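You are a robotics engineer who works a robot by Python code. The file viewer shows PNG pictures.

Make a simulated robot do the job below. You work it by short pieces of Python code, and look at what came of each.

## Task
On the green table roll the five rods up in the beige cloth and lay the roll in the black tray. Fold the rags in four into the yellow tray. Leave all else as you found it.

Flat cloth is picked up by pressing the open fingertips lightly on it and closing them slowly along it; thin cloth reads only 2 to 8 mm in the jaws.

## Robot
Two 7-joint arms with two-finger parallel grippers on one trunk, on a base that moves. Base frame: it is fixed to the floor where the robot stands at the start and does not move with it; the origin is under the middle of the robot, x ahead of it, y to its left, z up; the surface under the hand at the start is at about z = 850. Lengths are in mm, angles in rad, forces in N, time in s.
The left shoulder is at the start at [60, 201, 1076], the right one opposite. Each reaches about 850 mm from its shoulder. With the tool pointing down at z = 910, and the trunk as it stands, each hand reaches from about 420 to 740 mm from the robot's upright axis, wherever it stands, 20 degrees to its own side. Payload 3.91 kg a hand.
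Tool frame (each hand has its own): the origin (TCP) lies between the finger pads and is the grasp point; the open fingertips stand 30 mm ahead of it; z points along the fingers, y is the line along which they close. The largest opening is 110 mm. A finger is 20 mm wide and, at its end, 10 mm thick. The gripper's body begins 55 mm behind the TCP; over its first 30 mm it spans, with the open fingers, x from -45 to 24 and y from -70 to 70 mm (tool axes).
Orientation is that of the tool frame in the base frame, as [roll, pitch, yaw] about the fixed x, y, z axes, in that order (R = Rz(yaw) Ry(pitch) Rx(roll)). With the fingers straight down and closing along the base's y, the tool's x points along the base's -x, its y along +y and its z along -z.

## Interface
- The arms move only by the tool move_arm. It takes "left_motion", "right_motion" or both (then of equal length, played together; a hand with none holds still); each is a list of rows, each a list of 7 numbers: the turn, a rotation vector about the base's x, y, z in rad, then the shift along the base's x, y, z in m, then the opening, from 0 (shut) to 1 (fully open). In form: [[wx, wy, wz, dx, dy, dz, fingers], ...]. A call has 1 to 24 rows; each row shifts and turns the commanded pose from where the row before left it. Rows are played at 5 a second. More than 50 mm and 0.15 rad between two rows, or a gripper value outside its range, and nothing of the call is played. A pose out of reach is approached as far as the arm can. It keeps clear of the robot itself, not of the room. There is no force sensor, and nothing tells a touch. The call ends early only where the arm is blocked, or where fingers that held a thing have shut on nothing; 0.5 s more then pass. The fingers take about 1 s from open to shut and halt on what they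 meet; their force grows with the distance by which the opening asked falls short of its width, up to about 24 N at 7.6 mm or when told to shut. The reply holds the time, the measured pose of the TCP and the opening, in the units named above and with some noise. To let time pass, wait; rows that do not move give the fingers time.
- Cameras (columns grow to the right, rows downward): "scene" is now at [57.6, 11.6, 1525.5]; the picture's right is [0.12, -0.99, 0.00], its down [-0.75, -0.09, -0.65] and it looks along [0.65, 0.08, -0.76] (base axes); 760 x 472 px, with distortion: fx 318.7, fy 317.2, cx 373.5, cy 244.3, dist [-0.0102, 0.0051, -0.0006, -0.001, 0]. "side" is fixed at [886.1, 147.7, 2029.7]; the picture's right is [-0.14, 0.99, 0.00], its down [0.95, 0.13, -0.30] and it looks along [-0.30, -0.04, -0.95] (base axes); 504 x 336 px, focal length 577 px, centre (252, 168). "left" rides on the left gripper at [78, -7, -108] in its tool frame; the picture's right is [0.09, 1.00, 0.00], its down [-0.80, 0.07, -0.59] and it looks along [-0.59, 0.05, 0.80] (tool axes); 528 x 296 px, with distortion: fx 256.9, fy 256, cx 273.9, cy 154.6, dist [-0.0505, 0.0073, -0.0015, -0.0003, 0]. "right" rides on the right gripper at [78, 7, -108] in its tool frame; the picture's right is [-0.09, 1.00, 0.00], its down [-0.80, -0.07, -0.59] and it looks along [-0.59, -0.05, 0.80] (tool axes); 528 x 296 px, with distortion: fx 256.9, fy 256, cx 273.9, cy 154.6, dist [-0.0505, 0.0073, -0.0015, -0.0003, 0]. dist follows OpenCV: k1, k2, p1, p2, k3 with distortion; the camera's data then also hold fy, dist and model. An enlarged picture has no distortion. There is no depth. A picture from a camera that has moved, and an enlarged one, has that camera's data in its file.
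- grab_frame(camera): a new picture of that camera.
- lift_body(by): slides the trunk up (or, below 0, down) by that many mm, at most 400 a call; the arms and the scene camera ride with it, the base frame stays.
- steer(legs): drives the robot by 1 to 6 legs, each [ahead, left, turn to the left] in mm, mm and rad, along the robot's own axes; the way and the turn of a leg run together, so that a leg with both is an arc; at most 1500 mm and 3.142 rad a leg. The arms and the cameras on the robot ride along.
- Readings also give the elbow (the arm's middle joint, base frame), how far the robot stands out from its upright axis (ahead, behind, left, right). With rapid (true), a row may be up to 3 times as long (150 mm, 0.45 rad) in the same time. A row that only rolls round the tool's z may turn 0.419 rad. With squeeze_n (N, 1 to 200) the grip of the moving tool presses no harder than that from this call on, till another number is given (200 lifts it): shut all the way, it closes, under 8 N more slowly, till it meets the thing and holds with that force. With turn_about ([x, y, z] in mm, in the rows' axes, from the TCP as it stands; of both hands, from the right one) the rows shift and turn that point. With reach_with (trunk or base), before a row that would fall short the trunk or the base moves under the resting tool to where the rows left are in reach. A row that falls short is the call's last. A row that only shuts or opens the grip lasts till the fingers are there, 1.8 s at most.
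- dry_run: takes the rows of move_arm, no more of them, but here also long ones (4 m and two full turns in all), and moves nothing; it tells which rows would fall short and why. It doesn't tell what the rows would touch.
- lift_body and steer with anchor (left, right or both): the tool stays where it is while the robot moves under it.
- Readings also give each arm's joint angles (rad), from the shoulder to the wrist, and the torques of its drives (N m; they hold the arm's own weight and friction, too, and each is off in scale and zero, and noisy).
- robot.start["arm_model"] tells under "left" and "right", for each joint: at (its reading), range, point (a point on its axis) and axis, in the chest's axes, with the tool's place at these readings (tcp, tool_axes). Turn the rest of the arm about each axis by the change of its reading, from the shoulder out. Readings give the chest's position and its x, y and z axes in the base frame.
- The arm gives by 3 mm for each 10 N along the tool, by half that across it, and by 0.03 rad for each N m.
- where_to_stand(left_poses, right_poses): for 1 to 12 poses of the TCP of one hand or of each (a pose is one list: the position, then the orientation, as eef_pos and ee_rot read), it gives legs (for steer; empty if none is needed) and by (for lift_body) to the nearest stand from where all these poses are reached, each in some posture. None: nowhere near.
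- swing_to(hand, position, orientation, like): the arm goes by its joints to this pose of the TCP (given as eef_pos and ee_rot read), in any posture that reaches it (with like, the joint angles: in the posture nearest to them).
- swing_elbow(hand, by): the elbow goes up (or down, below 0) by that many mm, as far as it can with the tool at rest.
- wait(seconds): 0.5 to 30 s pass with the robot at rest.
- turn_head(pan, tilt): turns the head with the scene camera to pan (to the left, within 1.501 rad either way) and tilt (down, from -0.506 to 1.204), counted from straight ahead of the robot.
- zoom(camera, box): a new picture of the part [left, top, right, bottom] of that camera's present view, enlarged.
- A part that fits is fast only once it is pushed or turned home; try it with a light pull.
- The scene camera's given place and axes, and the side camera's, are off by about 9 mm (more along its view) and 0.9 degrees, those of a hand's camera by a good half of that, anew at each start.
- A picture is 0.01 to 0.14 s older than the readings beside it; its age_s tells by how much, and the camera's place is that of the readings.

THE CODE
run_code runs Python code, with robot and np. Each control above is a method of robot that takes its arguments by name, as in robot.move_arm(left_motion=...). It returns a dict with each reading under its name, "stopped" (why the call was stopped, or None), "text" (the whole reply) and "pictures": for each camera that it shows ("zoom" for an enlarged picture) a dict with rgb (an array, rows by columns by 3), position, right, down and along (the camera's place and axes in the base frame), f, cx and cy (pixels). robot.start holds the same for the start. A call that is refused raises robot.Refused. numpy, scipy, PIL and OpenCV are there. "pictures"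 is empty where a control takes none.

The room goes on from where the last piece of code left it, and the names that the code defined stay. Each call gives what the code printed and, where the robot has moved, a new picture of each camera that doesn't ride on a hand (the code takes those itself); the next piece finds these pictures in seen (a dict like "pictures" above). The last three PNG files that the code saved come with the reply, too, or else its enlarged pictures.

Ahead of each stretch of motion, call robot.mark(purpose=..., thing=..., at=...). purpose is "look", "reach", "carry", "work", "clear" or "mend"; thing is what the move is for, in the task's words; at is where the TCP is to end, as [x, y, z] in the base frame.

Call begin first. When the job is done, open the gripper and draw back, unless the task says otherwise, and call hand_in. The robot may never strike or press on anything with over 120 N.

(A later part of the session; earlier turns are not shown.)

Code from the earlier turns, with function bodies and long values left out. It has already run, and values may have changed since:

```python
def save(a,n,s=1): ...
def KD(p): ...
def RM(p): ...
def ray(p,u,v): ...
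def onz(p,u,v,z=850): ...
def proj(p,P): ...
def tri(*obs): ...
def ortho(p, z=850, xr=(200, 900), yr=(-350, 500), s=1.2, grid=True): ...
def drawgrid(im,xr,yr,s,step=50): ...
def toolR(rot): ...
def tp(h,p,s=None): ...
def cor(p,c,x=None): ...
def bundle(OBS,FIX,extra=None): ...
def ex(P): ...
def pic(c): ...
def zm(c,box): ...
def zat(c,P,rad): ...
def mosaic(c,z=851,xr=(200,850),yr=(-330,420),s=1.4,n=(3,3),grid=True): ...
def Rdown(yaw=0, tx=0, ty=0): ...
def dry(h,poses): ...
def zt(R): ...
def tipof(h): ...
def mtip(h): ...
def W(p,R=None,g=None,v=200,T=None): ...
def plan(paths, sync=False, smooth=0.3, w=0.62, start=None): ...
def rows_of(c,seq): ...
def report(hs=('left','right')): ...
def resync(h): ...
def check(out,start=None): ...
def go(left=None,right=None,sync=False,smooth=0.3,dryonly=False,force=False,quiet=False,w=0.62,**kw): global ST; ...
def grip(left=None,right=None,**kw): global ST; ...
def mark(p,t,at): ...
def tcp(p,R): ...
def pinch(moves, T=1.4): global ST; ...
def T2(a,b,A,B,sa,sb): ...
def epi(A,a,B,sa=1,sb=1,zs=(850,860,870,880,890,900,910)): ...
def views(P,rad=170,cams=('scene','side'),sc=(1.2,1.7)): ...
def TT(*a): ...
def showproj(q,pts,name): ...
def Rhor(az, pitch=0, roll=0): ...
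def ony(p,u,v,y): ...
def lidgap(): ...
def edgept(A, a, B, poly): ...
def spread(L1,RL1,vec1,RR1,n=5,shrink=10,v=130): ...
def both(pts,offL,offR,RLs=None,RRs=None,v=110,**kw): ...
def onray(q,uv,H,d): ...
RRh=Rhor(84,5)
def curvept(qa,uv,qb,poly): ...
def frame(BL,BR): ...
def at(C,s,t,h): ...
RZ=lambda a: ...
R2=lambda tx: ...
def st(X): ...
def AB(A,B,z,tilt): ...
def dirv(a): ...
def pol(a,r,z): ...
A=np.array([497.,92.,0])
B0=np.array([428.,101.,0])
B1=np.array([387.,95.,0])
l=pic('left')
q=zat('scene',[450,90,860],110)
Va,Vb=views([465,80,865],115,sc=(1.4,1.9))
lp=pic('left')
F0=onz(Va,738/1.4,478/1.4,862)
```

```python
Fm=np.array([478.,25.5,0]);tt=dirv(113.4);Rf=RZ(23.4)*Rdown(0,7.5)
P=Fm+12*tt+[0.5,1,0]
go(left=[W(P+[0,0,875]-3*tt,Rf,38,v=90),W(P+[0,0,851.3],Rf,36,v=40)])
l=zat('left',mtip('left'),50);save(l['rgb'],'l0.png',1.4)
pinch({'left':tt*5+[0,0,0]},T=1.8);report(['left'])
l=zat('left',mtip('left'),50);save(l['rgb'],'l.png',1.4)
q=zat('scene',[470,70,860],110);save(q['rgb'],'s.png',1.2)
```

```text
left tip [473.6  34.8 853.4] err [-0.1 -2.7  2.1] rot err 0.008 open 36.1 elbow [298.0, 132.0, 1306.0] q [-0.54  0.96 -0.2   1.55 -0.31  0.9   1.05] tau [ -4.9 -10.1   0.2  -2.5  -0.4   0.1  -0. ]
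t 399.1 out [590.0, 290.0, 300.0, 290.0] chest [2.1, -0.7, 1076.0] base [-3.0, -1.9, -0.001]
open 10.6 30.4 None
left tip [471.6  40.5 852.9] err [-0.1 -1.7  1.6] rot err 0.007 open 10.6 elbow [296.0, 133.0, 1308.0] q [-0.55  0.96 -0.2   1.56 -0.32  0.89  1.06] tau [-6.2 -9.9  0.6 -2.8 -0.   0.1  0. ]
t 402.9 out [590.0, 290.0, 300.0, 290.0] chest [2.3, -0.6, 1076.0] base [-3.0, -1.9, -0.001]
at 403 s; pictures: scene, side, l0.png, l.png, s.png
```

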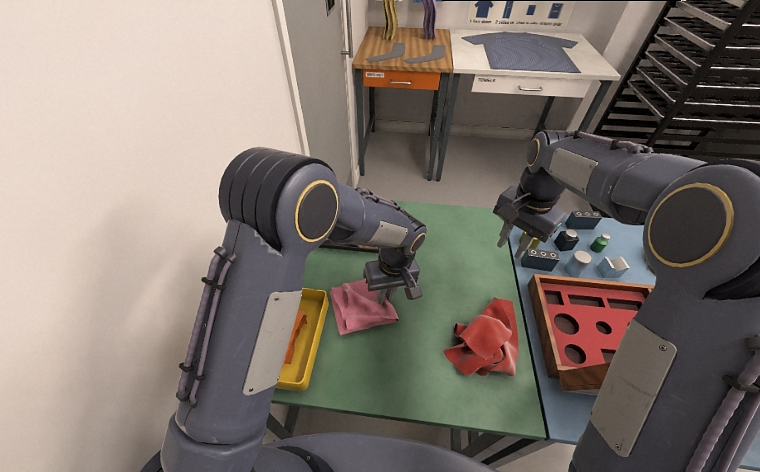

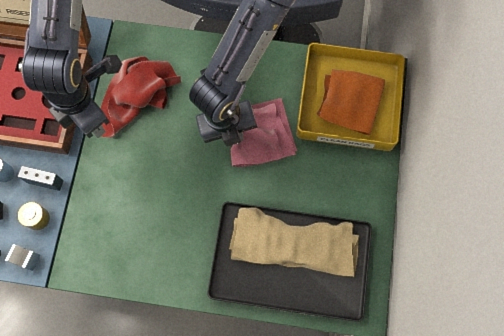

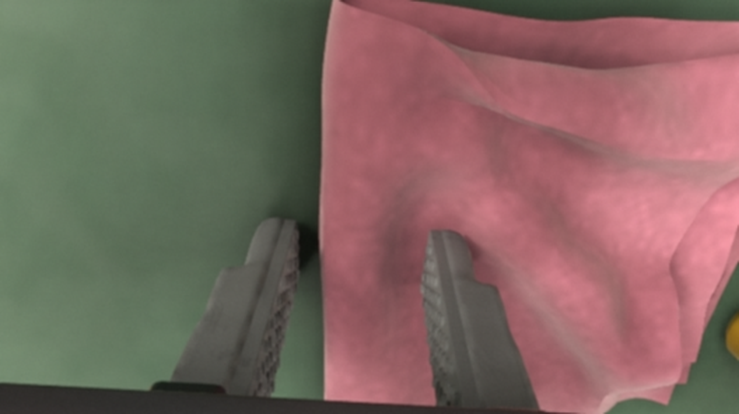

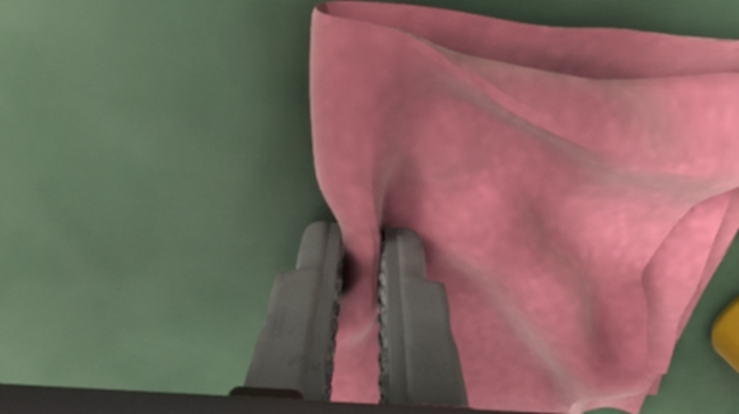

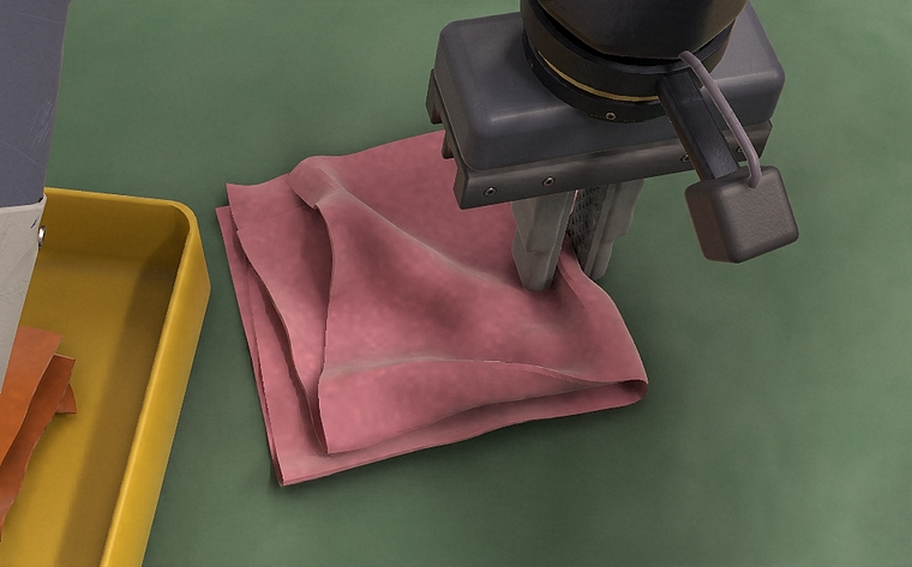

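```python
mark('carry','pink rag',tcp([348,238,872],Rdown(-4,14)))
P=tipof('left')
go(left=[W(P+[0,0,25]+4*tt,RZ(23)*Rdown(0,10),v=50),W(P+[0,0,85]+30*tt,RZ(18)*Rdown(0,20),v=90),W([435,105,1010],RZ(10)*Rdown(0,25),v=110)])
Va,Vb=views([435,125,950],115,sc=(1.4,1.9))
lp=pic('left');lp['s']=2;save(lp['rgb'],'l.png',2)
```

```text
left tip [ 435.   103.7 1009.9] err [-0.  -1.3 -0.1] rot err 0.005 open 9.9 elbow [221.0, 160.0, 1371.0] q [-0.72  0.68 -0.26  1.57 -0.48  1.4   0.88] tau [-5.6 -8.9  0.6 -4.6 -0.4  0.5  0. ]
t 405.7 out [590.0, 290.0, 300.0, 290.0] chest [2.2, -0.4, 1076.0] base [-3.0, -1.9, -0.001]
at 407 s; pictures: scene, side, v_scene.png, v_side.png, l.png
```

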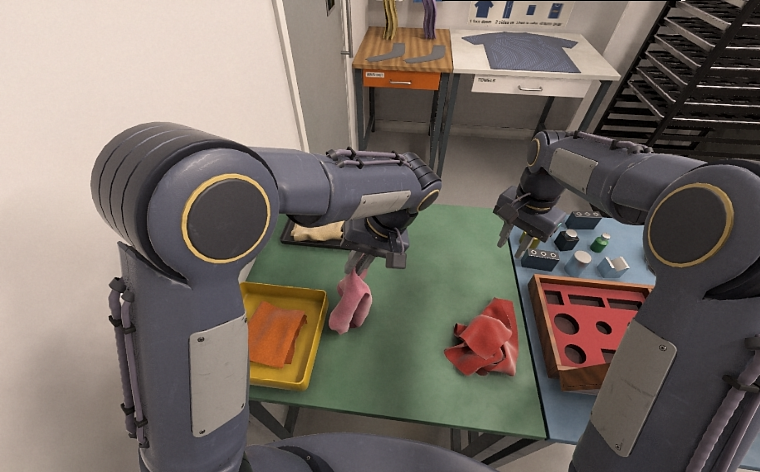

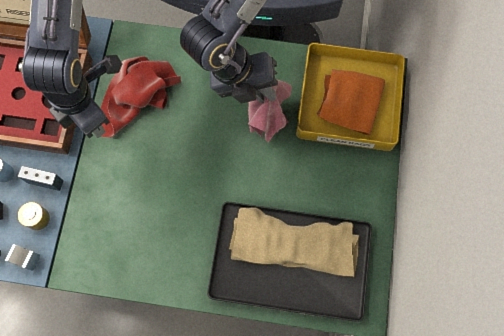

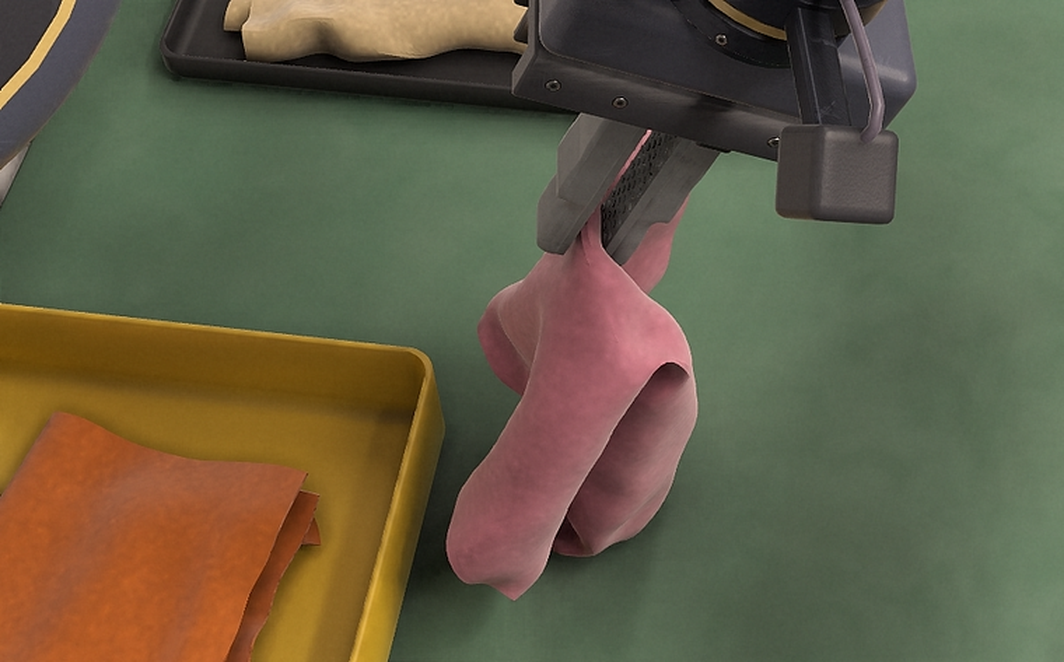

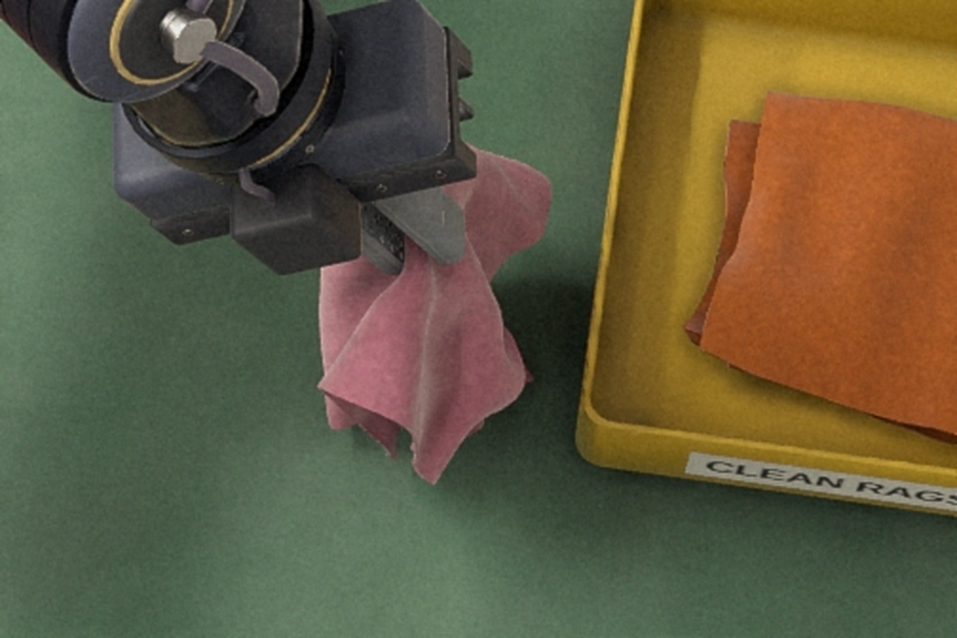

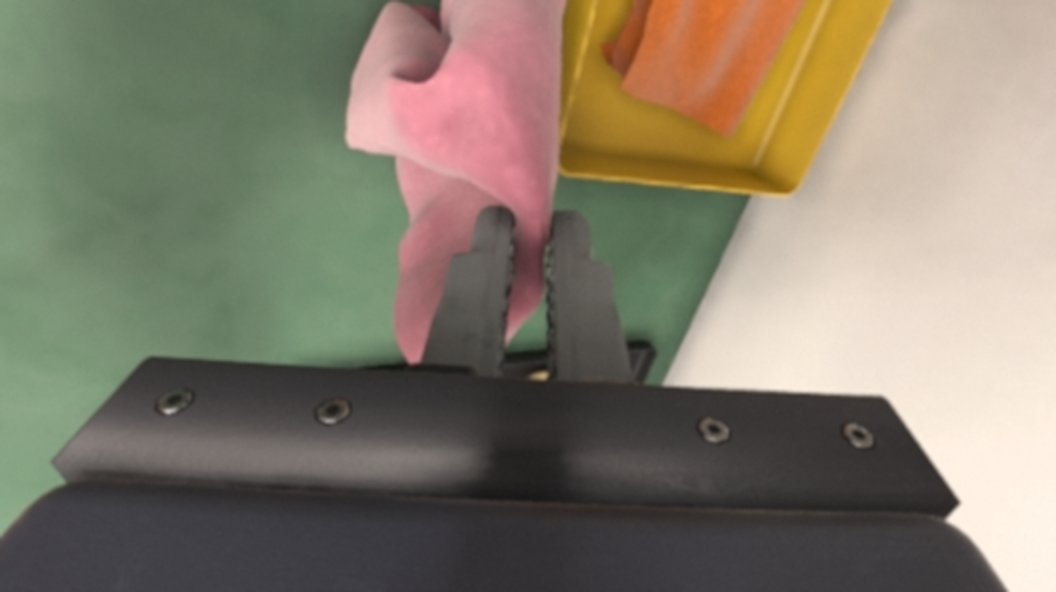

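```python
mark('mend','pink rag (take a corner to fold it anew)',tcp([525,20,1020],RRh))
go(left=[W([470,85,1075],Rdown(-25,10),v=110),W([525,50,1160],Rdown(-80,-10),v=110)],right=[W([565,-150,1015],Rdown(-75,35),28),W([562,-65,1020],RRh,26)])
lidgap()
robot.wait(seconds=0.8)
Va,Vb=views([525,45,1030],150,sc=(1.3,1.8))
rp=pic('right'); rp['s']=2; save(rp['rgb'],'r.png',2)
```

```text
left tip [ 524.8   48.6 1159.5] err [-0.2 -1.4 -0.5] rot err 0.003 open 2.8 elbow [247.0, 235.0, 1356.0] q [-0.33  0.62  0.2   1.   -0.27  1.6  -0.9 ] tau [ -7.4 -10.6   2.   -4.8   0.3  -0.1   0. ]
right tip [ 561.2  -66.9 1019.7] err [-0.8 -1.9 -0.3] rot err 0.006 open 26.5 elbow [313.0, -327.0, 1262.0] q [ 0.21  0.87 -0.    1.46  1.18  1.34  0.79] tau [ -7.4 -15.7   3.9  -3.6   0.8   0.7  -0. ]
t 411.0 out [610.0, 290.0, 310.0, 390.0] chest [2.7, -0.4, 1076.1] base [-3.0, -1.9, -0.001]
lid gap 12
at 412 s; pictures: scene, side, v_scene.png, v_side.png, r.png
```

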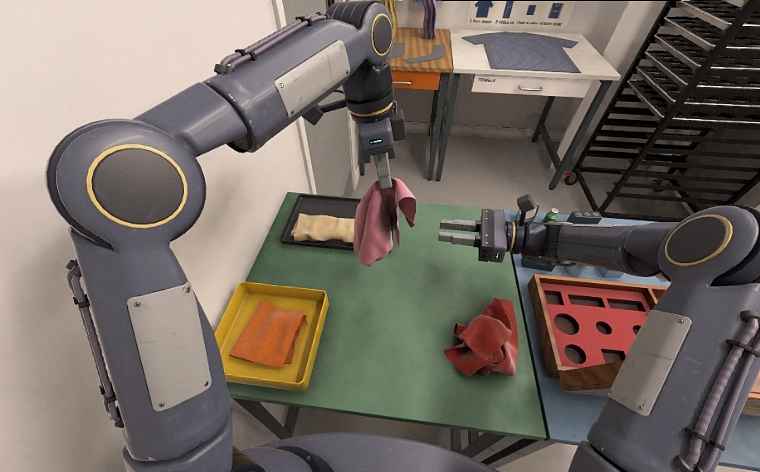

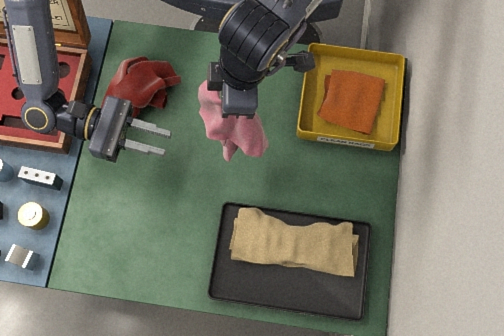

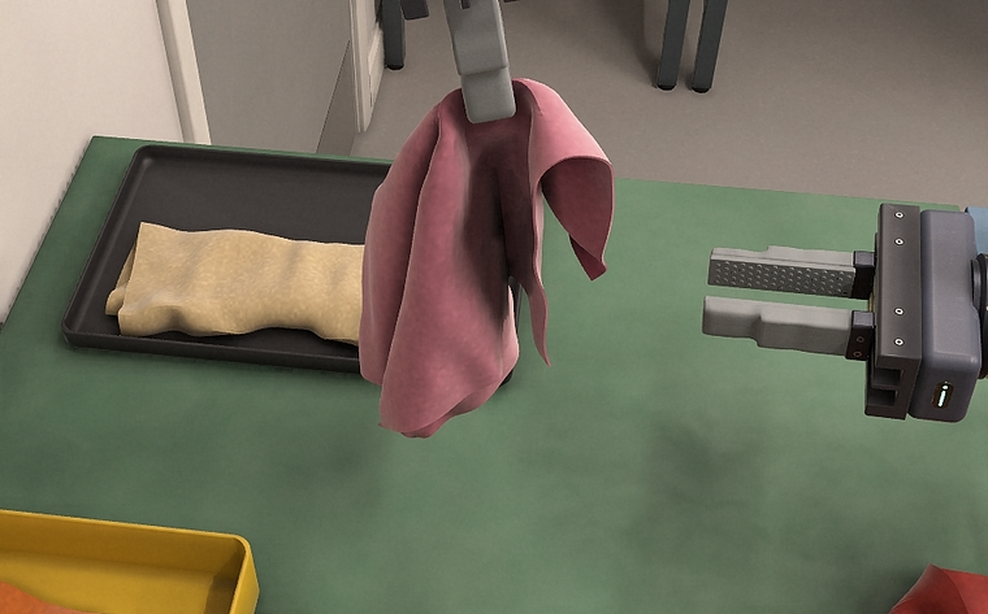

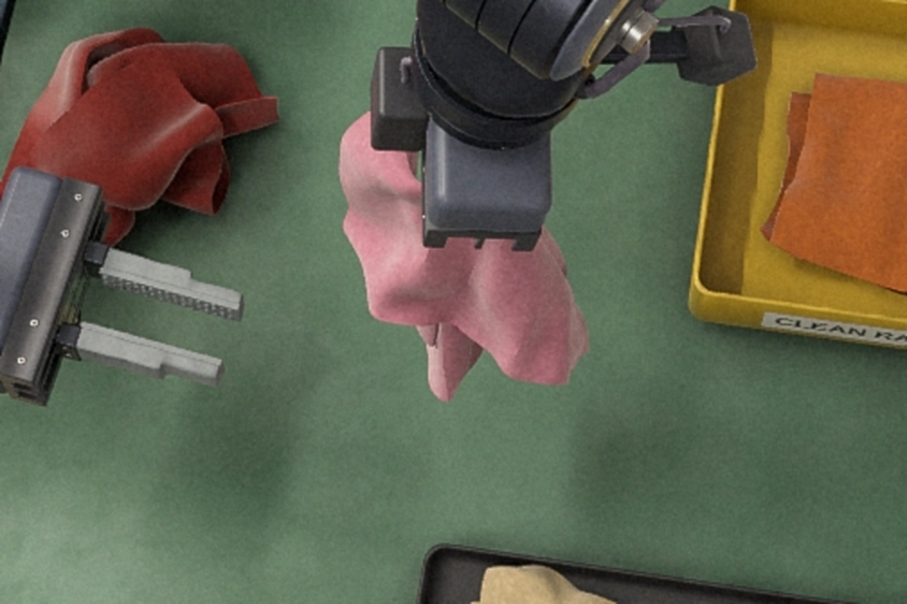

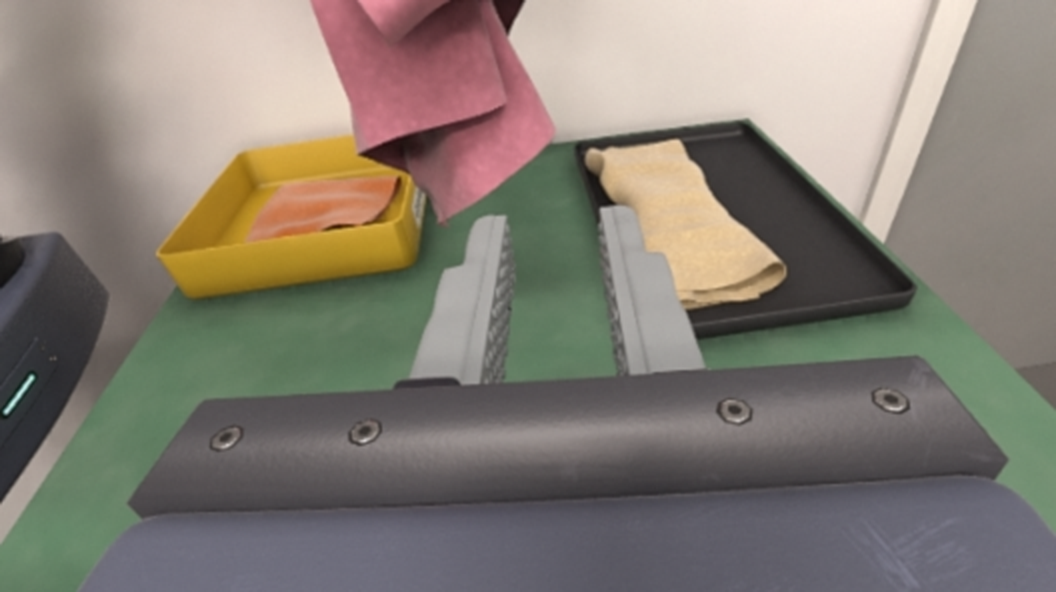

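```python
Va,Vb=views([525,25,1060],100,sc=(1.3,1.8))
rz=zm('right',[130,0,340,118]); rz['s']=2; save(rz['rgb'],'r.png',2)
```

```text
at 412 s; pictures: v_scene.png, v_side.png, r.png
```

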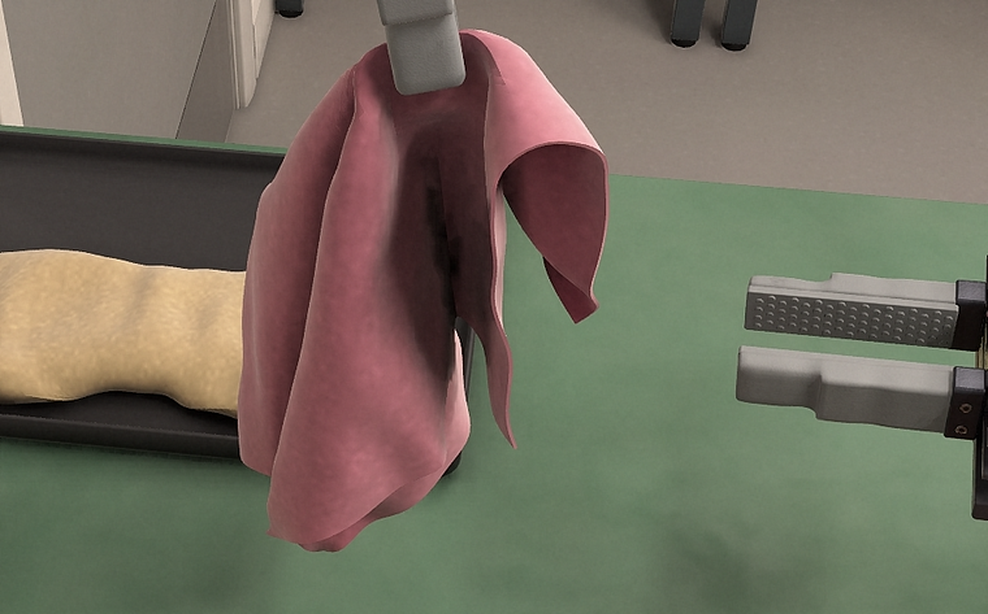

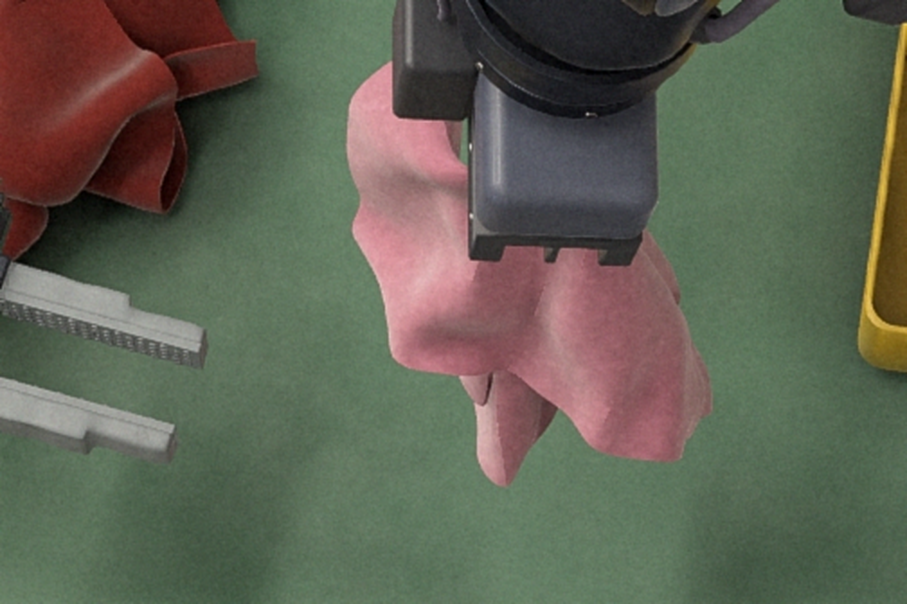

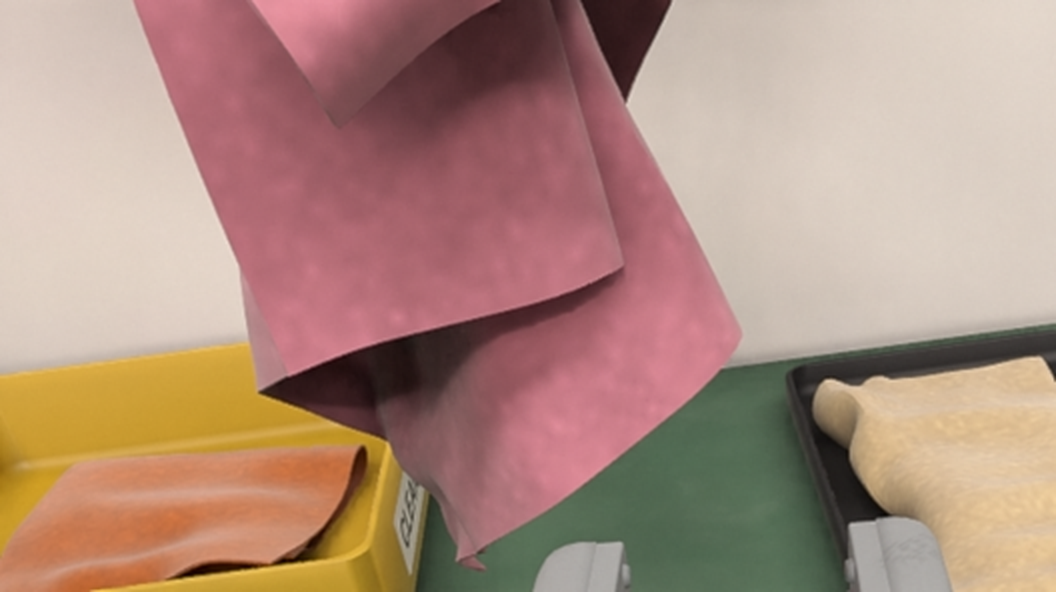

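```python
a1=TT((rz,(340,127)),(Va,(577,322)))
for uv in [(255,3),(315,90)]: curvept(rz,uv,Va,[(607,160),(606,230),(592,285),(597,308),(577,322)])
for uv in [(400,72),(495,3)]: curvept(rz,uv,Va,[(577,322),(548,280),(543,255)])
b1=TT((rz,(288,372)),(Va,(515,447)))
for uv in [(137,3),(200,170),(245,280)]: curvept(rz,uv,Va,[(497,200),(493,300),(510,350),(507,420),(515,447)])
TT((rz,(622,265)),(Vb,(484,404)));TT((rz,(740,335)),(Vb,(500,485)))
```

```text
[ 516.    -3.6 1065.4] [0.1 0.1]
(255, 3) [ 510.4   -8.5 1081.8] 0.1 [595. 301.]
(315, 90) [ 514.5   -6.6 1070.9] 0.0 [587. 315.]
(400, 72) [ 524.8    4.  1069.6] 0.1 [557. 293.]
(495, 3) [ 538.8   10.1 1074.8] 2.3 [543. 255.]
[ 493.1   13.3 1025.2] [0. 0.]
(137, 3) [ 488.    18.  1079.9] 0.1 [509. 347.]
(200, 170) [ 489.2   17.  1057.4] 0.3 [508. 391.]
(245, 280) [ 490.3   16.2 1040.2] 0.1 [508. 424.]
[ 550.9   38.2 1027.8] [1.6 1.6]
[ 573.1   46.8 1007.9] [1.1 1.1]
at 412 s; pictures: none, as the robot has not moved
```

```python
Rh=Rhor(74,5)
go(left=[W([525,50,1160],Rdown(-53,-10),T=1.6)],right=[W([533,-30,1074],Rh,26,T=1.6)])
lidgap()
robot.wait(seconds=0.6)
Va,Vb=views([535,0,1070],70,sc=(1.2,1.5))
rz=zat('right',[538,-3,1075],50); rz['s']=2; save(rz['rgb'],'r.png',2)
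```

```text
left tip [ 524.6   48.3 1159. ] err [-0.4 -1.7 -1. ] rot err 0.005 open 2.8 elbow [243.1, 227.0, 1359.0] q [-0.38  0.62  0.11  1.   -0.22  1.59 -0.45] tau [ -7.6 -10.5   1.6  -4.8   0.1  -0.2   0.1]
right tip [ 531.2  -32.1 1074.2] err [-1.8 -2.1  0.2] rot err 0.003 open 26.5 elbow [259.0, -324.0, 1321.0] q [0.15 0.64 0.06 1.78 1.4  1.1  0.7 ] tau [ -6.4 -13.3   4.   -3.6   0.7   0.7   0. ]
t 414.0 out [580.0, 290.0, 300.0, 390.0] chest [2.3, -0.4, 1076.1] base [-3.0, -1.9, -0.001]
lid gap 53
at 415 s; pictures: scene, side, v_scene.png, v_side.png, r.png
```

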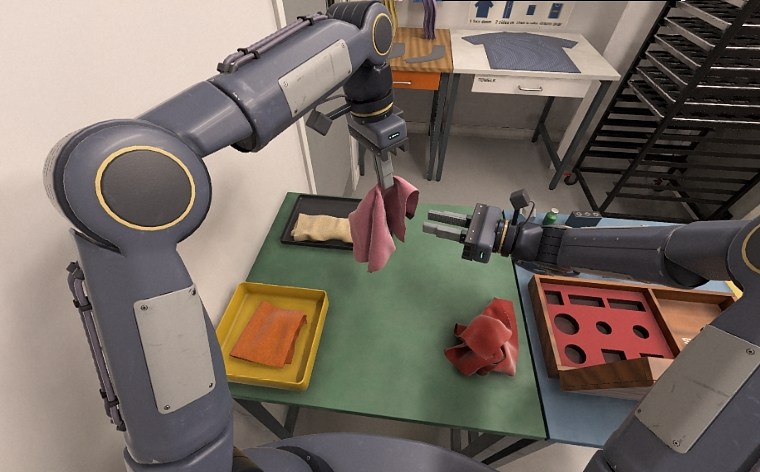

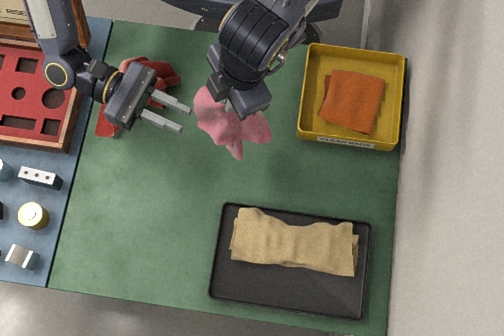

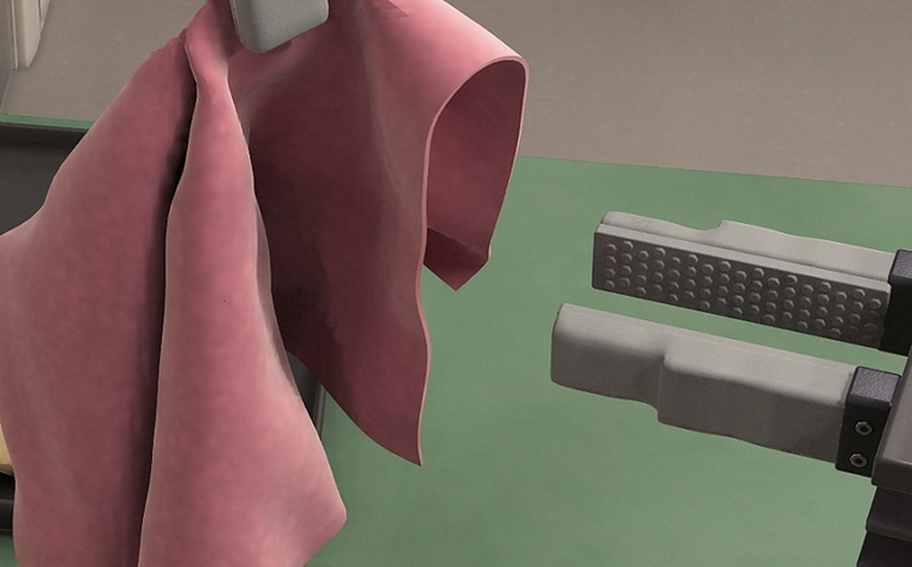

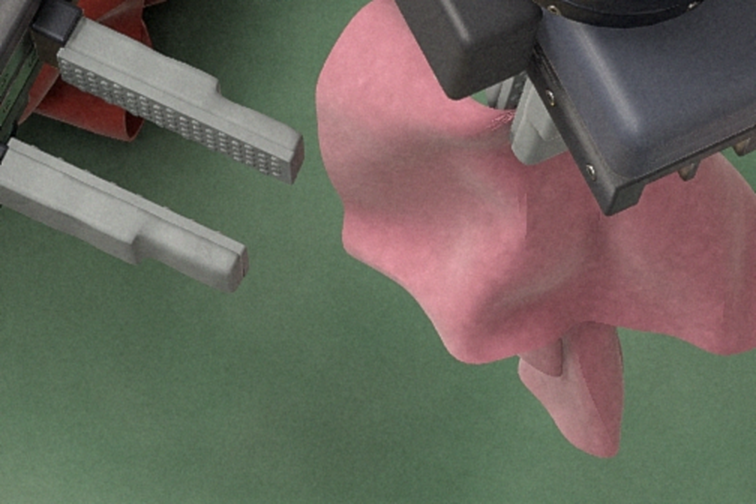

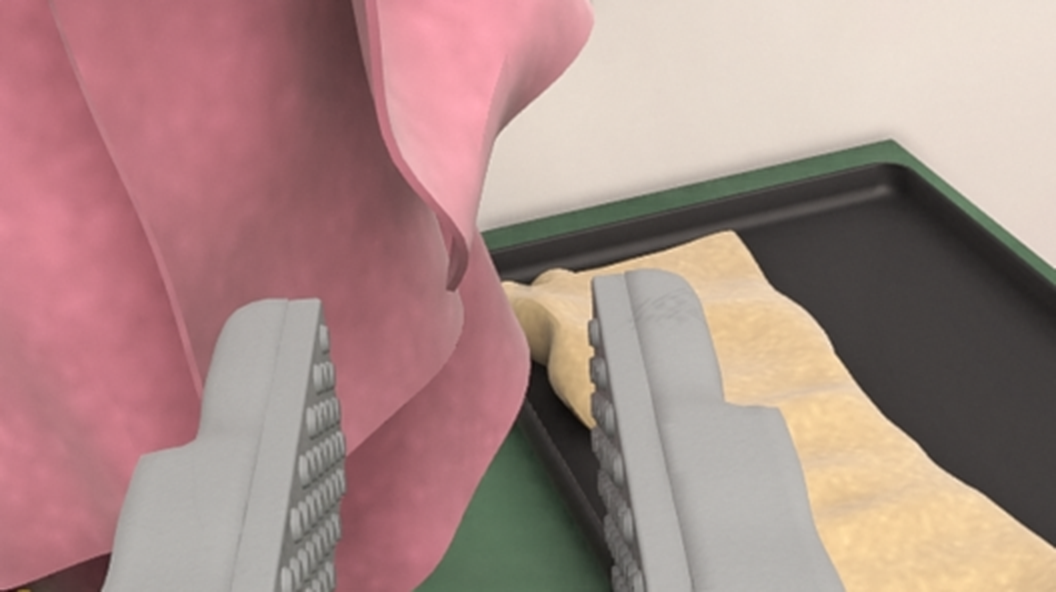

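```python
c=TT((rz,(452,291)),(Va,(457,291)));e=TT((rz,(460,235)),(Va,(490,258)))
curvept(rz,(395,150),Va,[(527,70),(518,150),(492,235),(490,258)])
tgt=(c+e)/2+19*dirv(74);tgt[2]=c[2]+9;print(tgt)
go(right=[W(tgt+[1.6,2.1,0],Rh,26,v=50)])
rz=zat('right',mtip('right'),50); save(rz['rgb'],'r.png',1.6)
q=zat('scene',[540,5,1070],70);save(q['rgb'],'s.png',1.2)
```

```text
[ 539.    -0.7 1064.1] [0.3 0.3]
[ 539.    -8.2 1076.2] [0.1 0.1]
(395, 150) [ 532.4   -7.8 1088. ] 0.1 [491. 242.]
[ 544.202   13.825 1073.108]
right tip [ 544.4   13.8 1072.9] err [-1.4 -2.1 -0.2] rot err 0.003 open 26.5 elbow [276.0, -302.1, 1316.0] q [0.06 0.7  0.07 1.74 1.47 1.03 0.68] tau [ -6.9 -13.8   4.2  -4.    0.7   0.8  -0.1]
t 416.7 out [580.0, 290.0, 300.0, 370.0] chest [2.5, -0.2, 1076.1] base [-3.0, -1.9, -0.001]
at 417 s; pictures: scene, side, r.png, s.png
```

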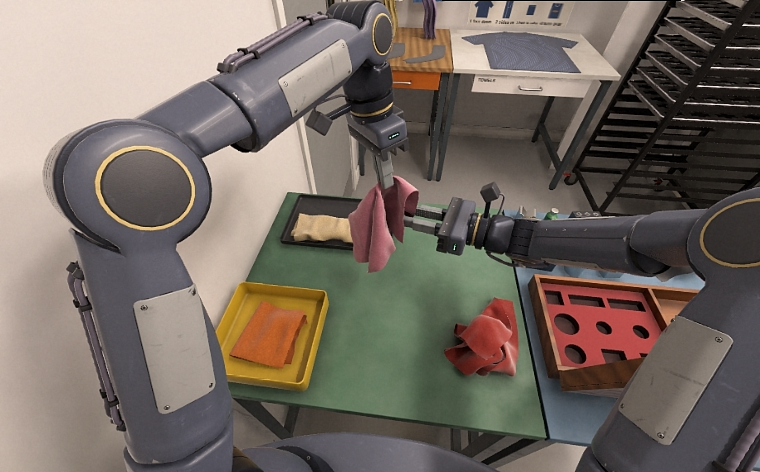

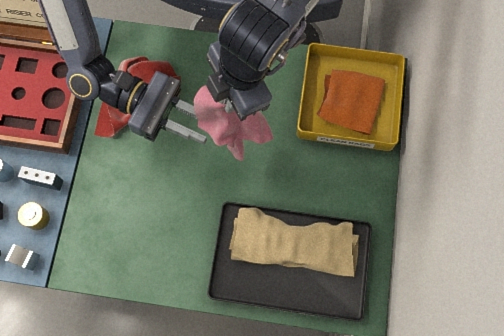

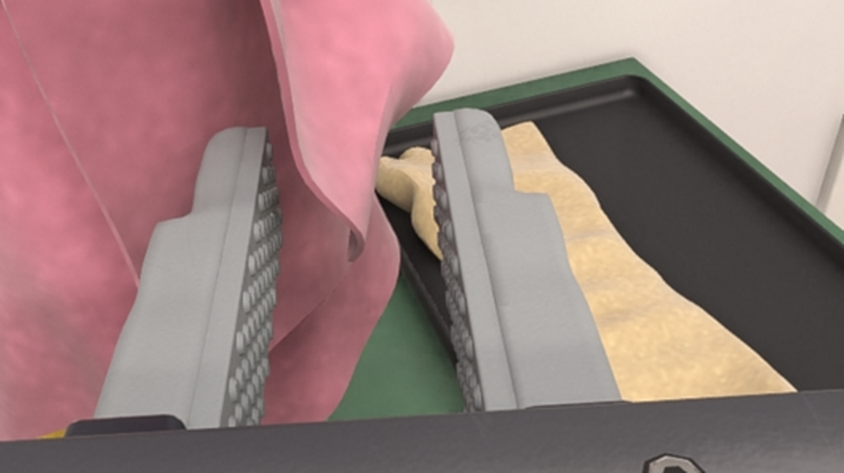

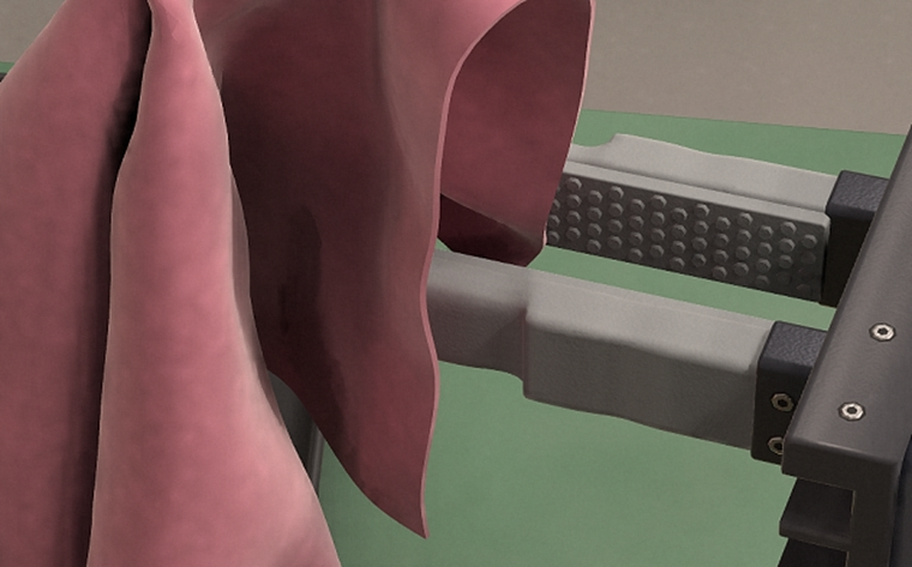

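```python
pinch({'right':[0,0,0]},T=1.0)
LH=Rhor(-80,5)
Rhang=Rdown(-90,-35)
Rpath=[W([538,0,1135],Rhor(80,25),v=80)]
go(left=[W([528,115,1115],Rdown(-25,-12),v=80)],right=Rpath,sync=True,dryonly=True)
go(right=Rpath+[W([528,-70,1200],Rdown(-90,20)),W([520,-115,1240],Rhang)],dryonly=True)
go(left=[W([528,115,1115],Rdown(-25,-12)),W([528,70,1080],Rdown(45,-25)),W([525,-25,1025],LH)],dryonly=True)
```

```text
open 2.8 1.8 None
7 rows; every row is in reach
20 rows; right hand would fall short: row 17, 18, 19 (row 17: the arm would meet the other arm; short by 2.0 mm and 0.07 rad; no clear posture reaches the last pose from here; it does with the base 100.0 mm ahead and 0.0 to the left; it does with the tool turned by [0.0, -0.209, 0.157] rad about the base axes; with reach_with the robot looks for a place from which the rows are in reach)
27 rows; every row is in reach
at 419 s; pictures: scene, side
```

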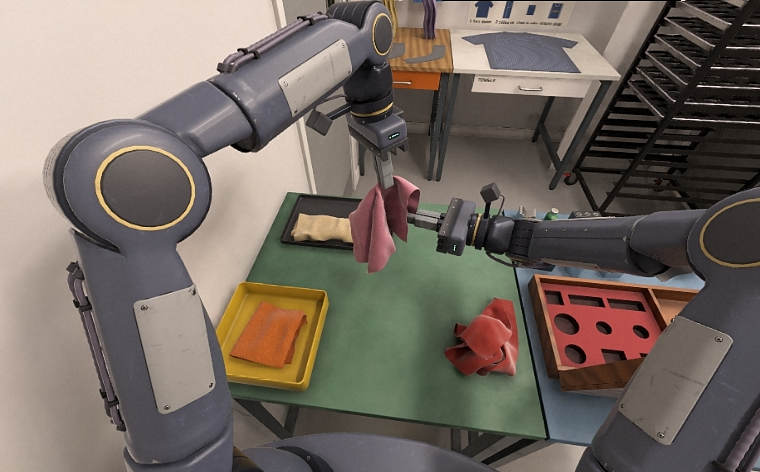

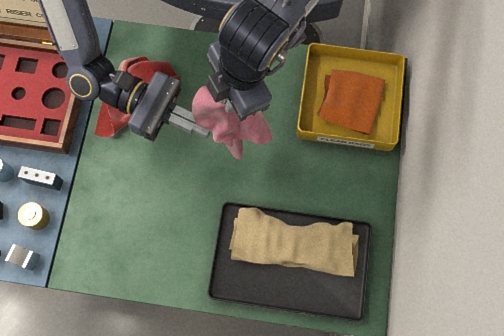

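```python
mark('mend','pink rag (hang it from one corner)',tcp([520,-115,1240],Rhang))
LH=Rhor(-80,15)
Lp=[W([528,112,1118],Rdown(-28,-12),v=80),W([528,118,1116],Rdown(-22,-12),26,T=0.7),W([530,120,1100],Rdown(35,-18),26),W([528,60,1060],Rdown(85,-40),26),W([525,-15,1030],LH,26)]
Rp=[W([538,0,1135],Rhor(80,25),v=80),W([538,-4,1140],Rhor(81,28),T=0.7),W([530,-70,1195],Rdown(-92,25)),W([522,-110,1235],Rdown(-90,-10)),W([520,-115,1240],Rhang)]
go(left=Lp,right=Rp,sync=True,dryonly=True)
go(left=Lp[:4],right=Rp[:4],sync=True)
```

```text
31 rows; every row is in reach
left tip [ 528.2   58.8 1059.6] err [ 0.2 -1.2 -0.4] rot err 0.001 open 26.2 elbow [239.0, 257.0, 1357.0] q [-0.24  0.58 -0.21  1.42  0.5   1.18  1.35] tau [ -7.4 -10.2   1.7  -4.8   1.    0.1   0. ]
right tip [ 520.6 -112.3 1234.4] err [-1.4 -2.3 -0.6] rot err 0.006 open 1.8 elbow [238.0, -156.0, 1360.0] q [-0.66  0.73 -0.45  0.65 -0.22  1.97  1.8 ] tau [ -7.  -13.    0.8  -5.7  -0.2  -0.1  -0. ]
t 426.0 out [590.0, 290.0, 320.0, 300.0] chest [2.5, 0.4, 1076.1] base [-3.0, -1.9, -0.001]
at 426 s; pictures: scene, side
```

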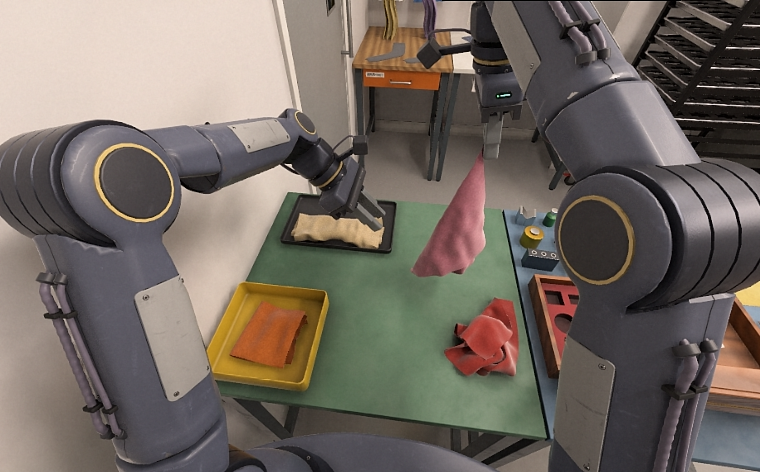

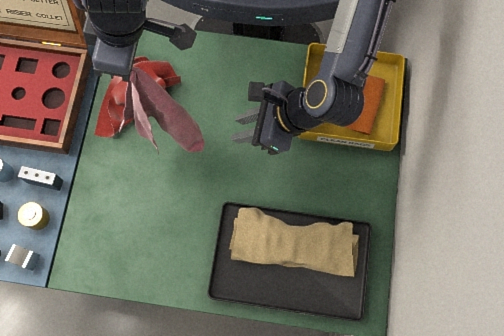

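```python
robot.wait(seconds=0.6)
Va,Vb=views([530,-70,1030],170,sc=(1.3,1.8))
lp=pic('left'); lp['s']=2; save(lp['rgb'],'l.png',2)
```

```text
at 430 s; pictures: scene, side, v_scene.png, v_side.png, l.png
```

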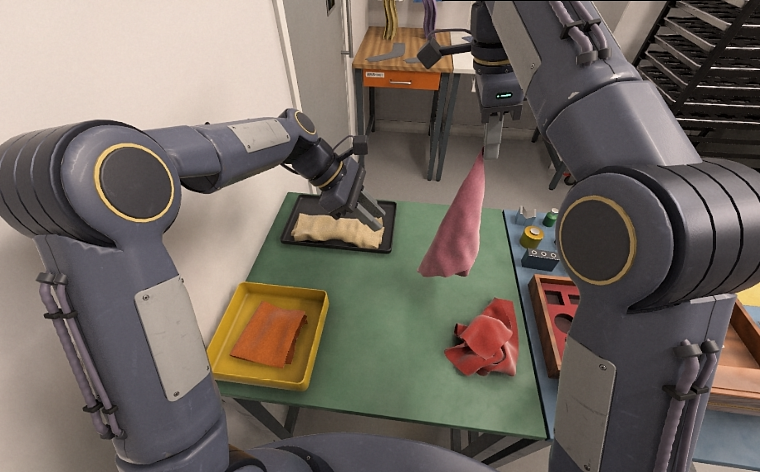

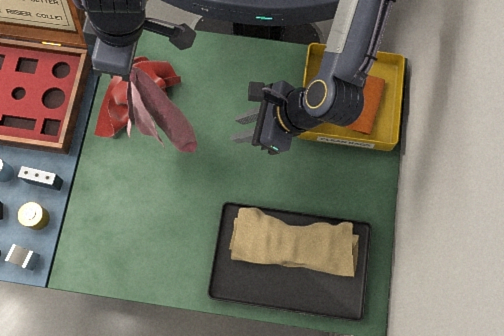

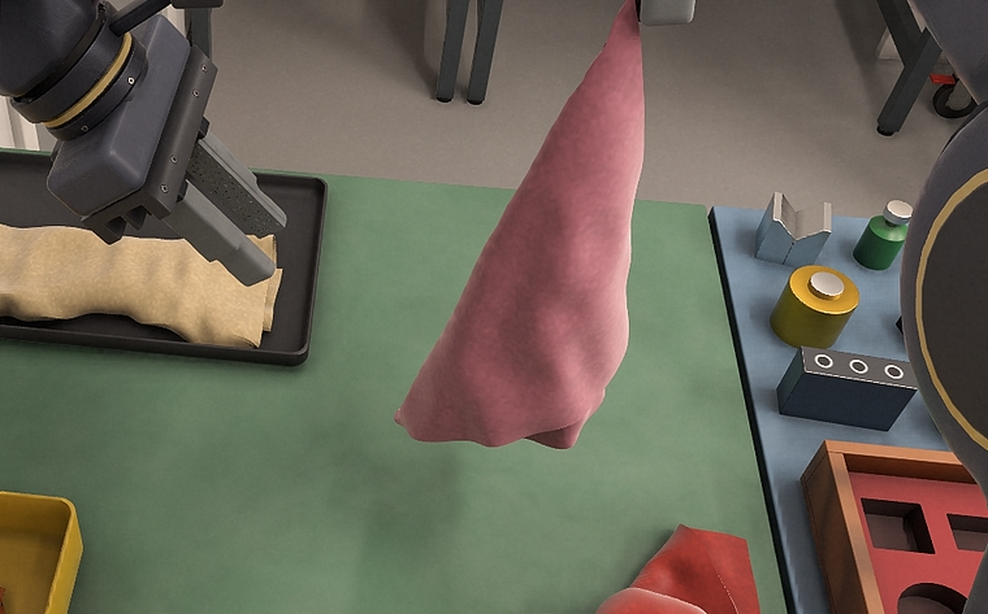

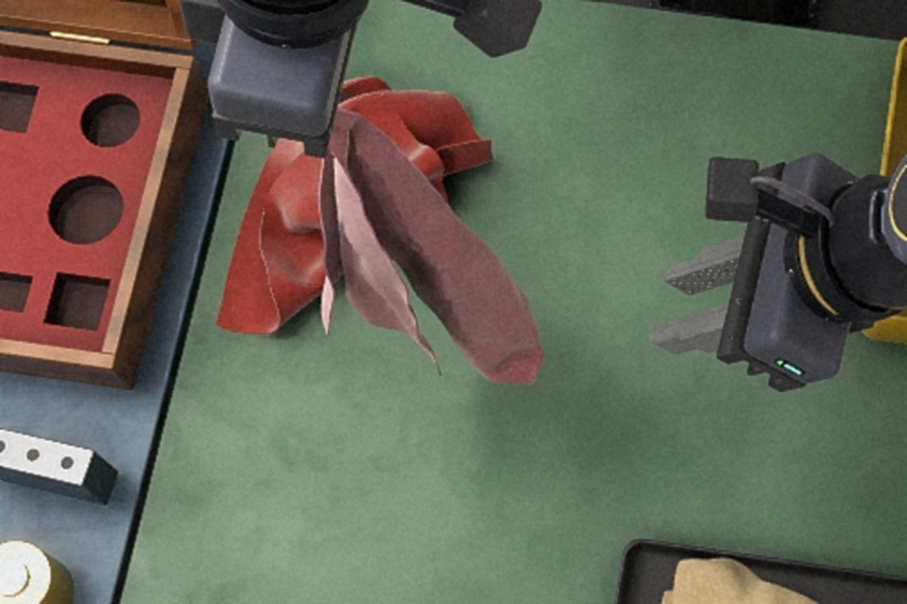

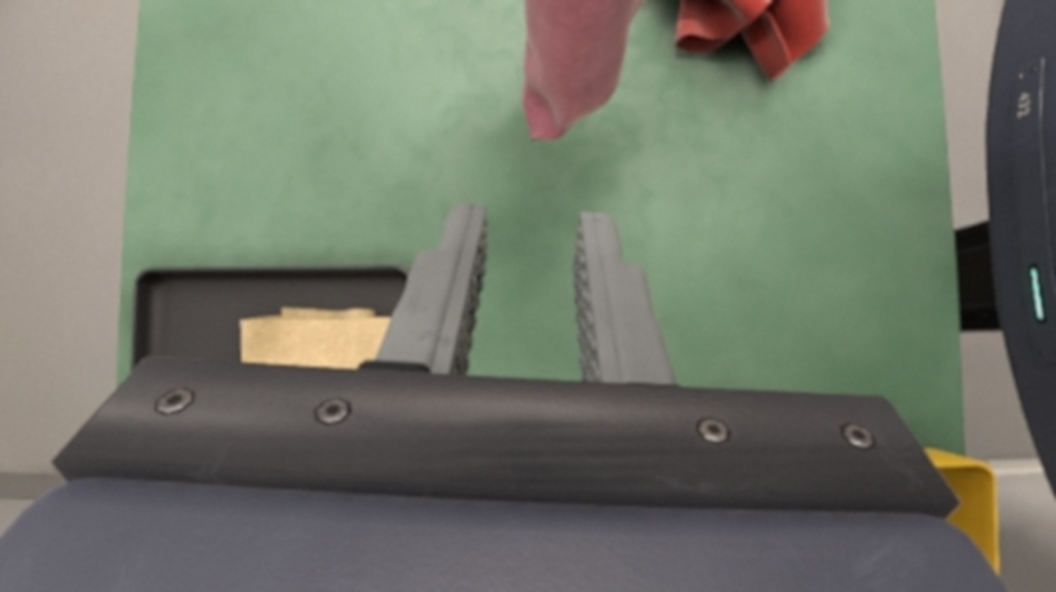

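```python
go(left=[W([560,15,1030],Rhor(-86,28),26,T=2.0)],right=[W([520,-115,1240],Rhang,T=2.0)])
robot.wait(seconds=1.0)
Va,Vb=views([540,-80,1030],130,sc=(1.3,1.8))
lp=pic('left'); lp['s']=2; save(lp['rgb'],'l.png',2)
```

```text
left tip [ 560.3   14.7 1029.6] err [ 0.3 -0.3 -0.4] rot err 0.005 open 26.2 elbow [288.0, 280.0, 1312.0] q [-0.03  0.74 -0.04  1.45  0.89  1.07  1.14] tau [ -8.3 -11.6   2.7  -4.2   1.3   0.5   0. ]
right tip [ 518.1 -116.7 1240. ] err [-1.9 -1.7  0. ] rot err 0.007 open 1.8 elbow [234.0, -79.0, 1338.0] q [-0.87  0.92 -0.82  0.62 -0.35  2.01  1.66] tau [ -6.  -13.4  -0.5  -5.7  -0.5   0.   -0. ]
t 433.1 out [610.0, 290.0, 350.0, 300.0] chest [2.6, 0.7, 1075.3] base [-3.0, -1.9, -0.001]
at 435 s; pictures: scene, side, v_scene.png, v_side.png, l.png
```

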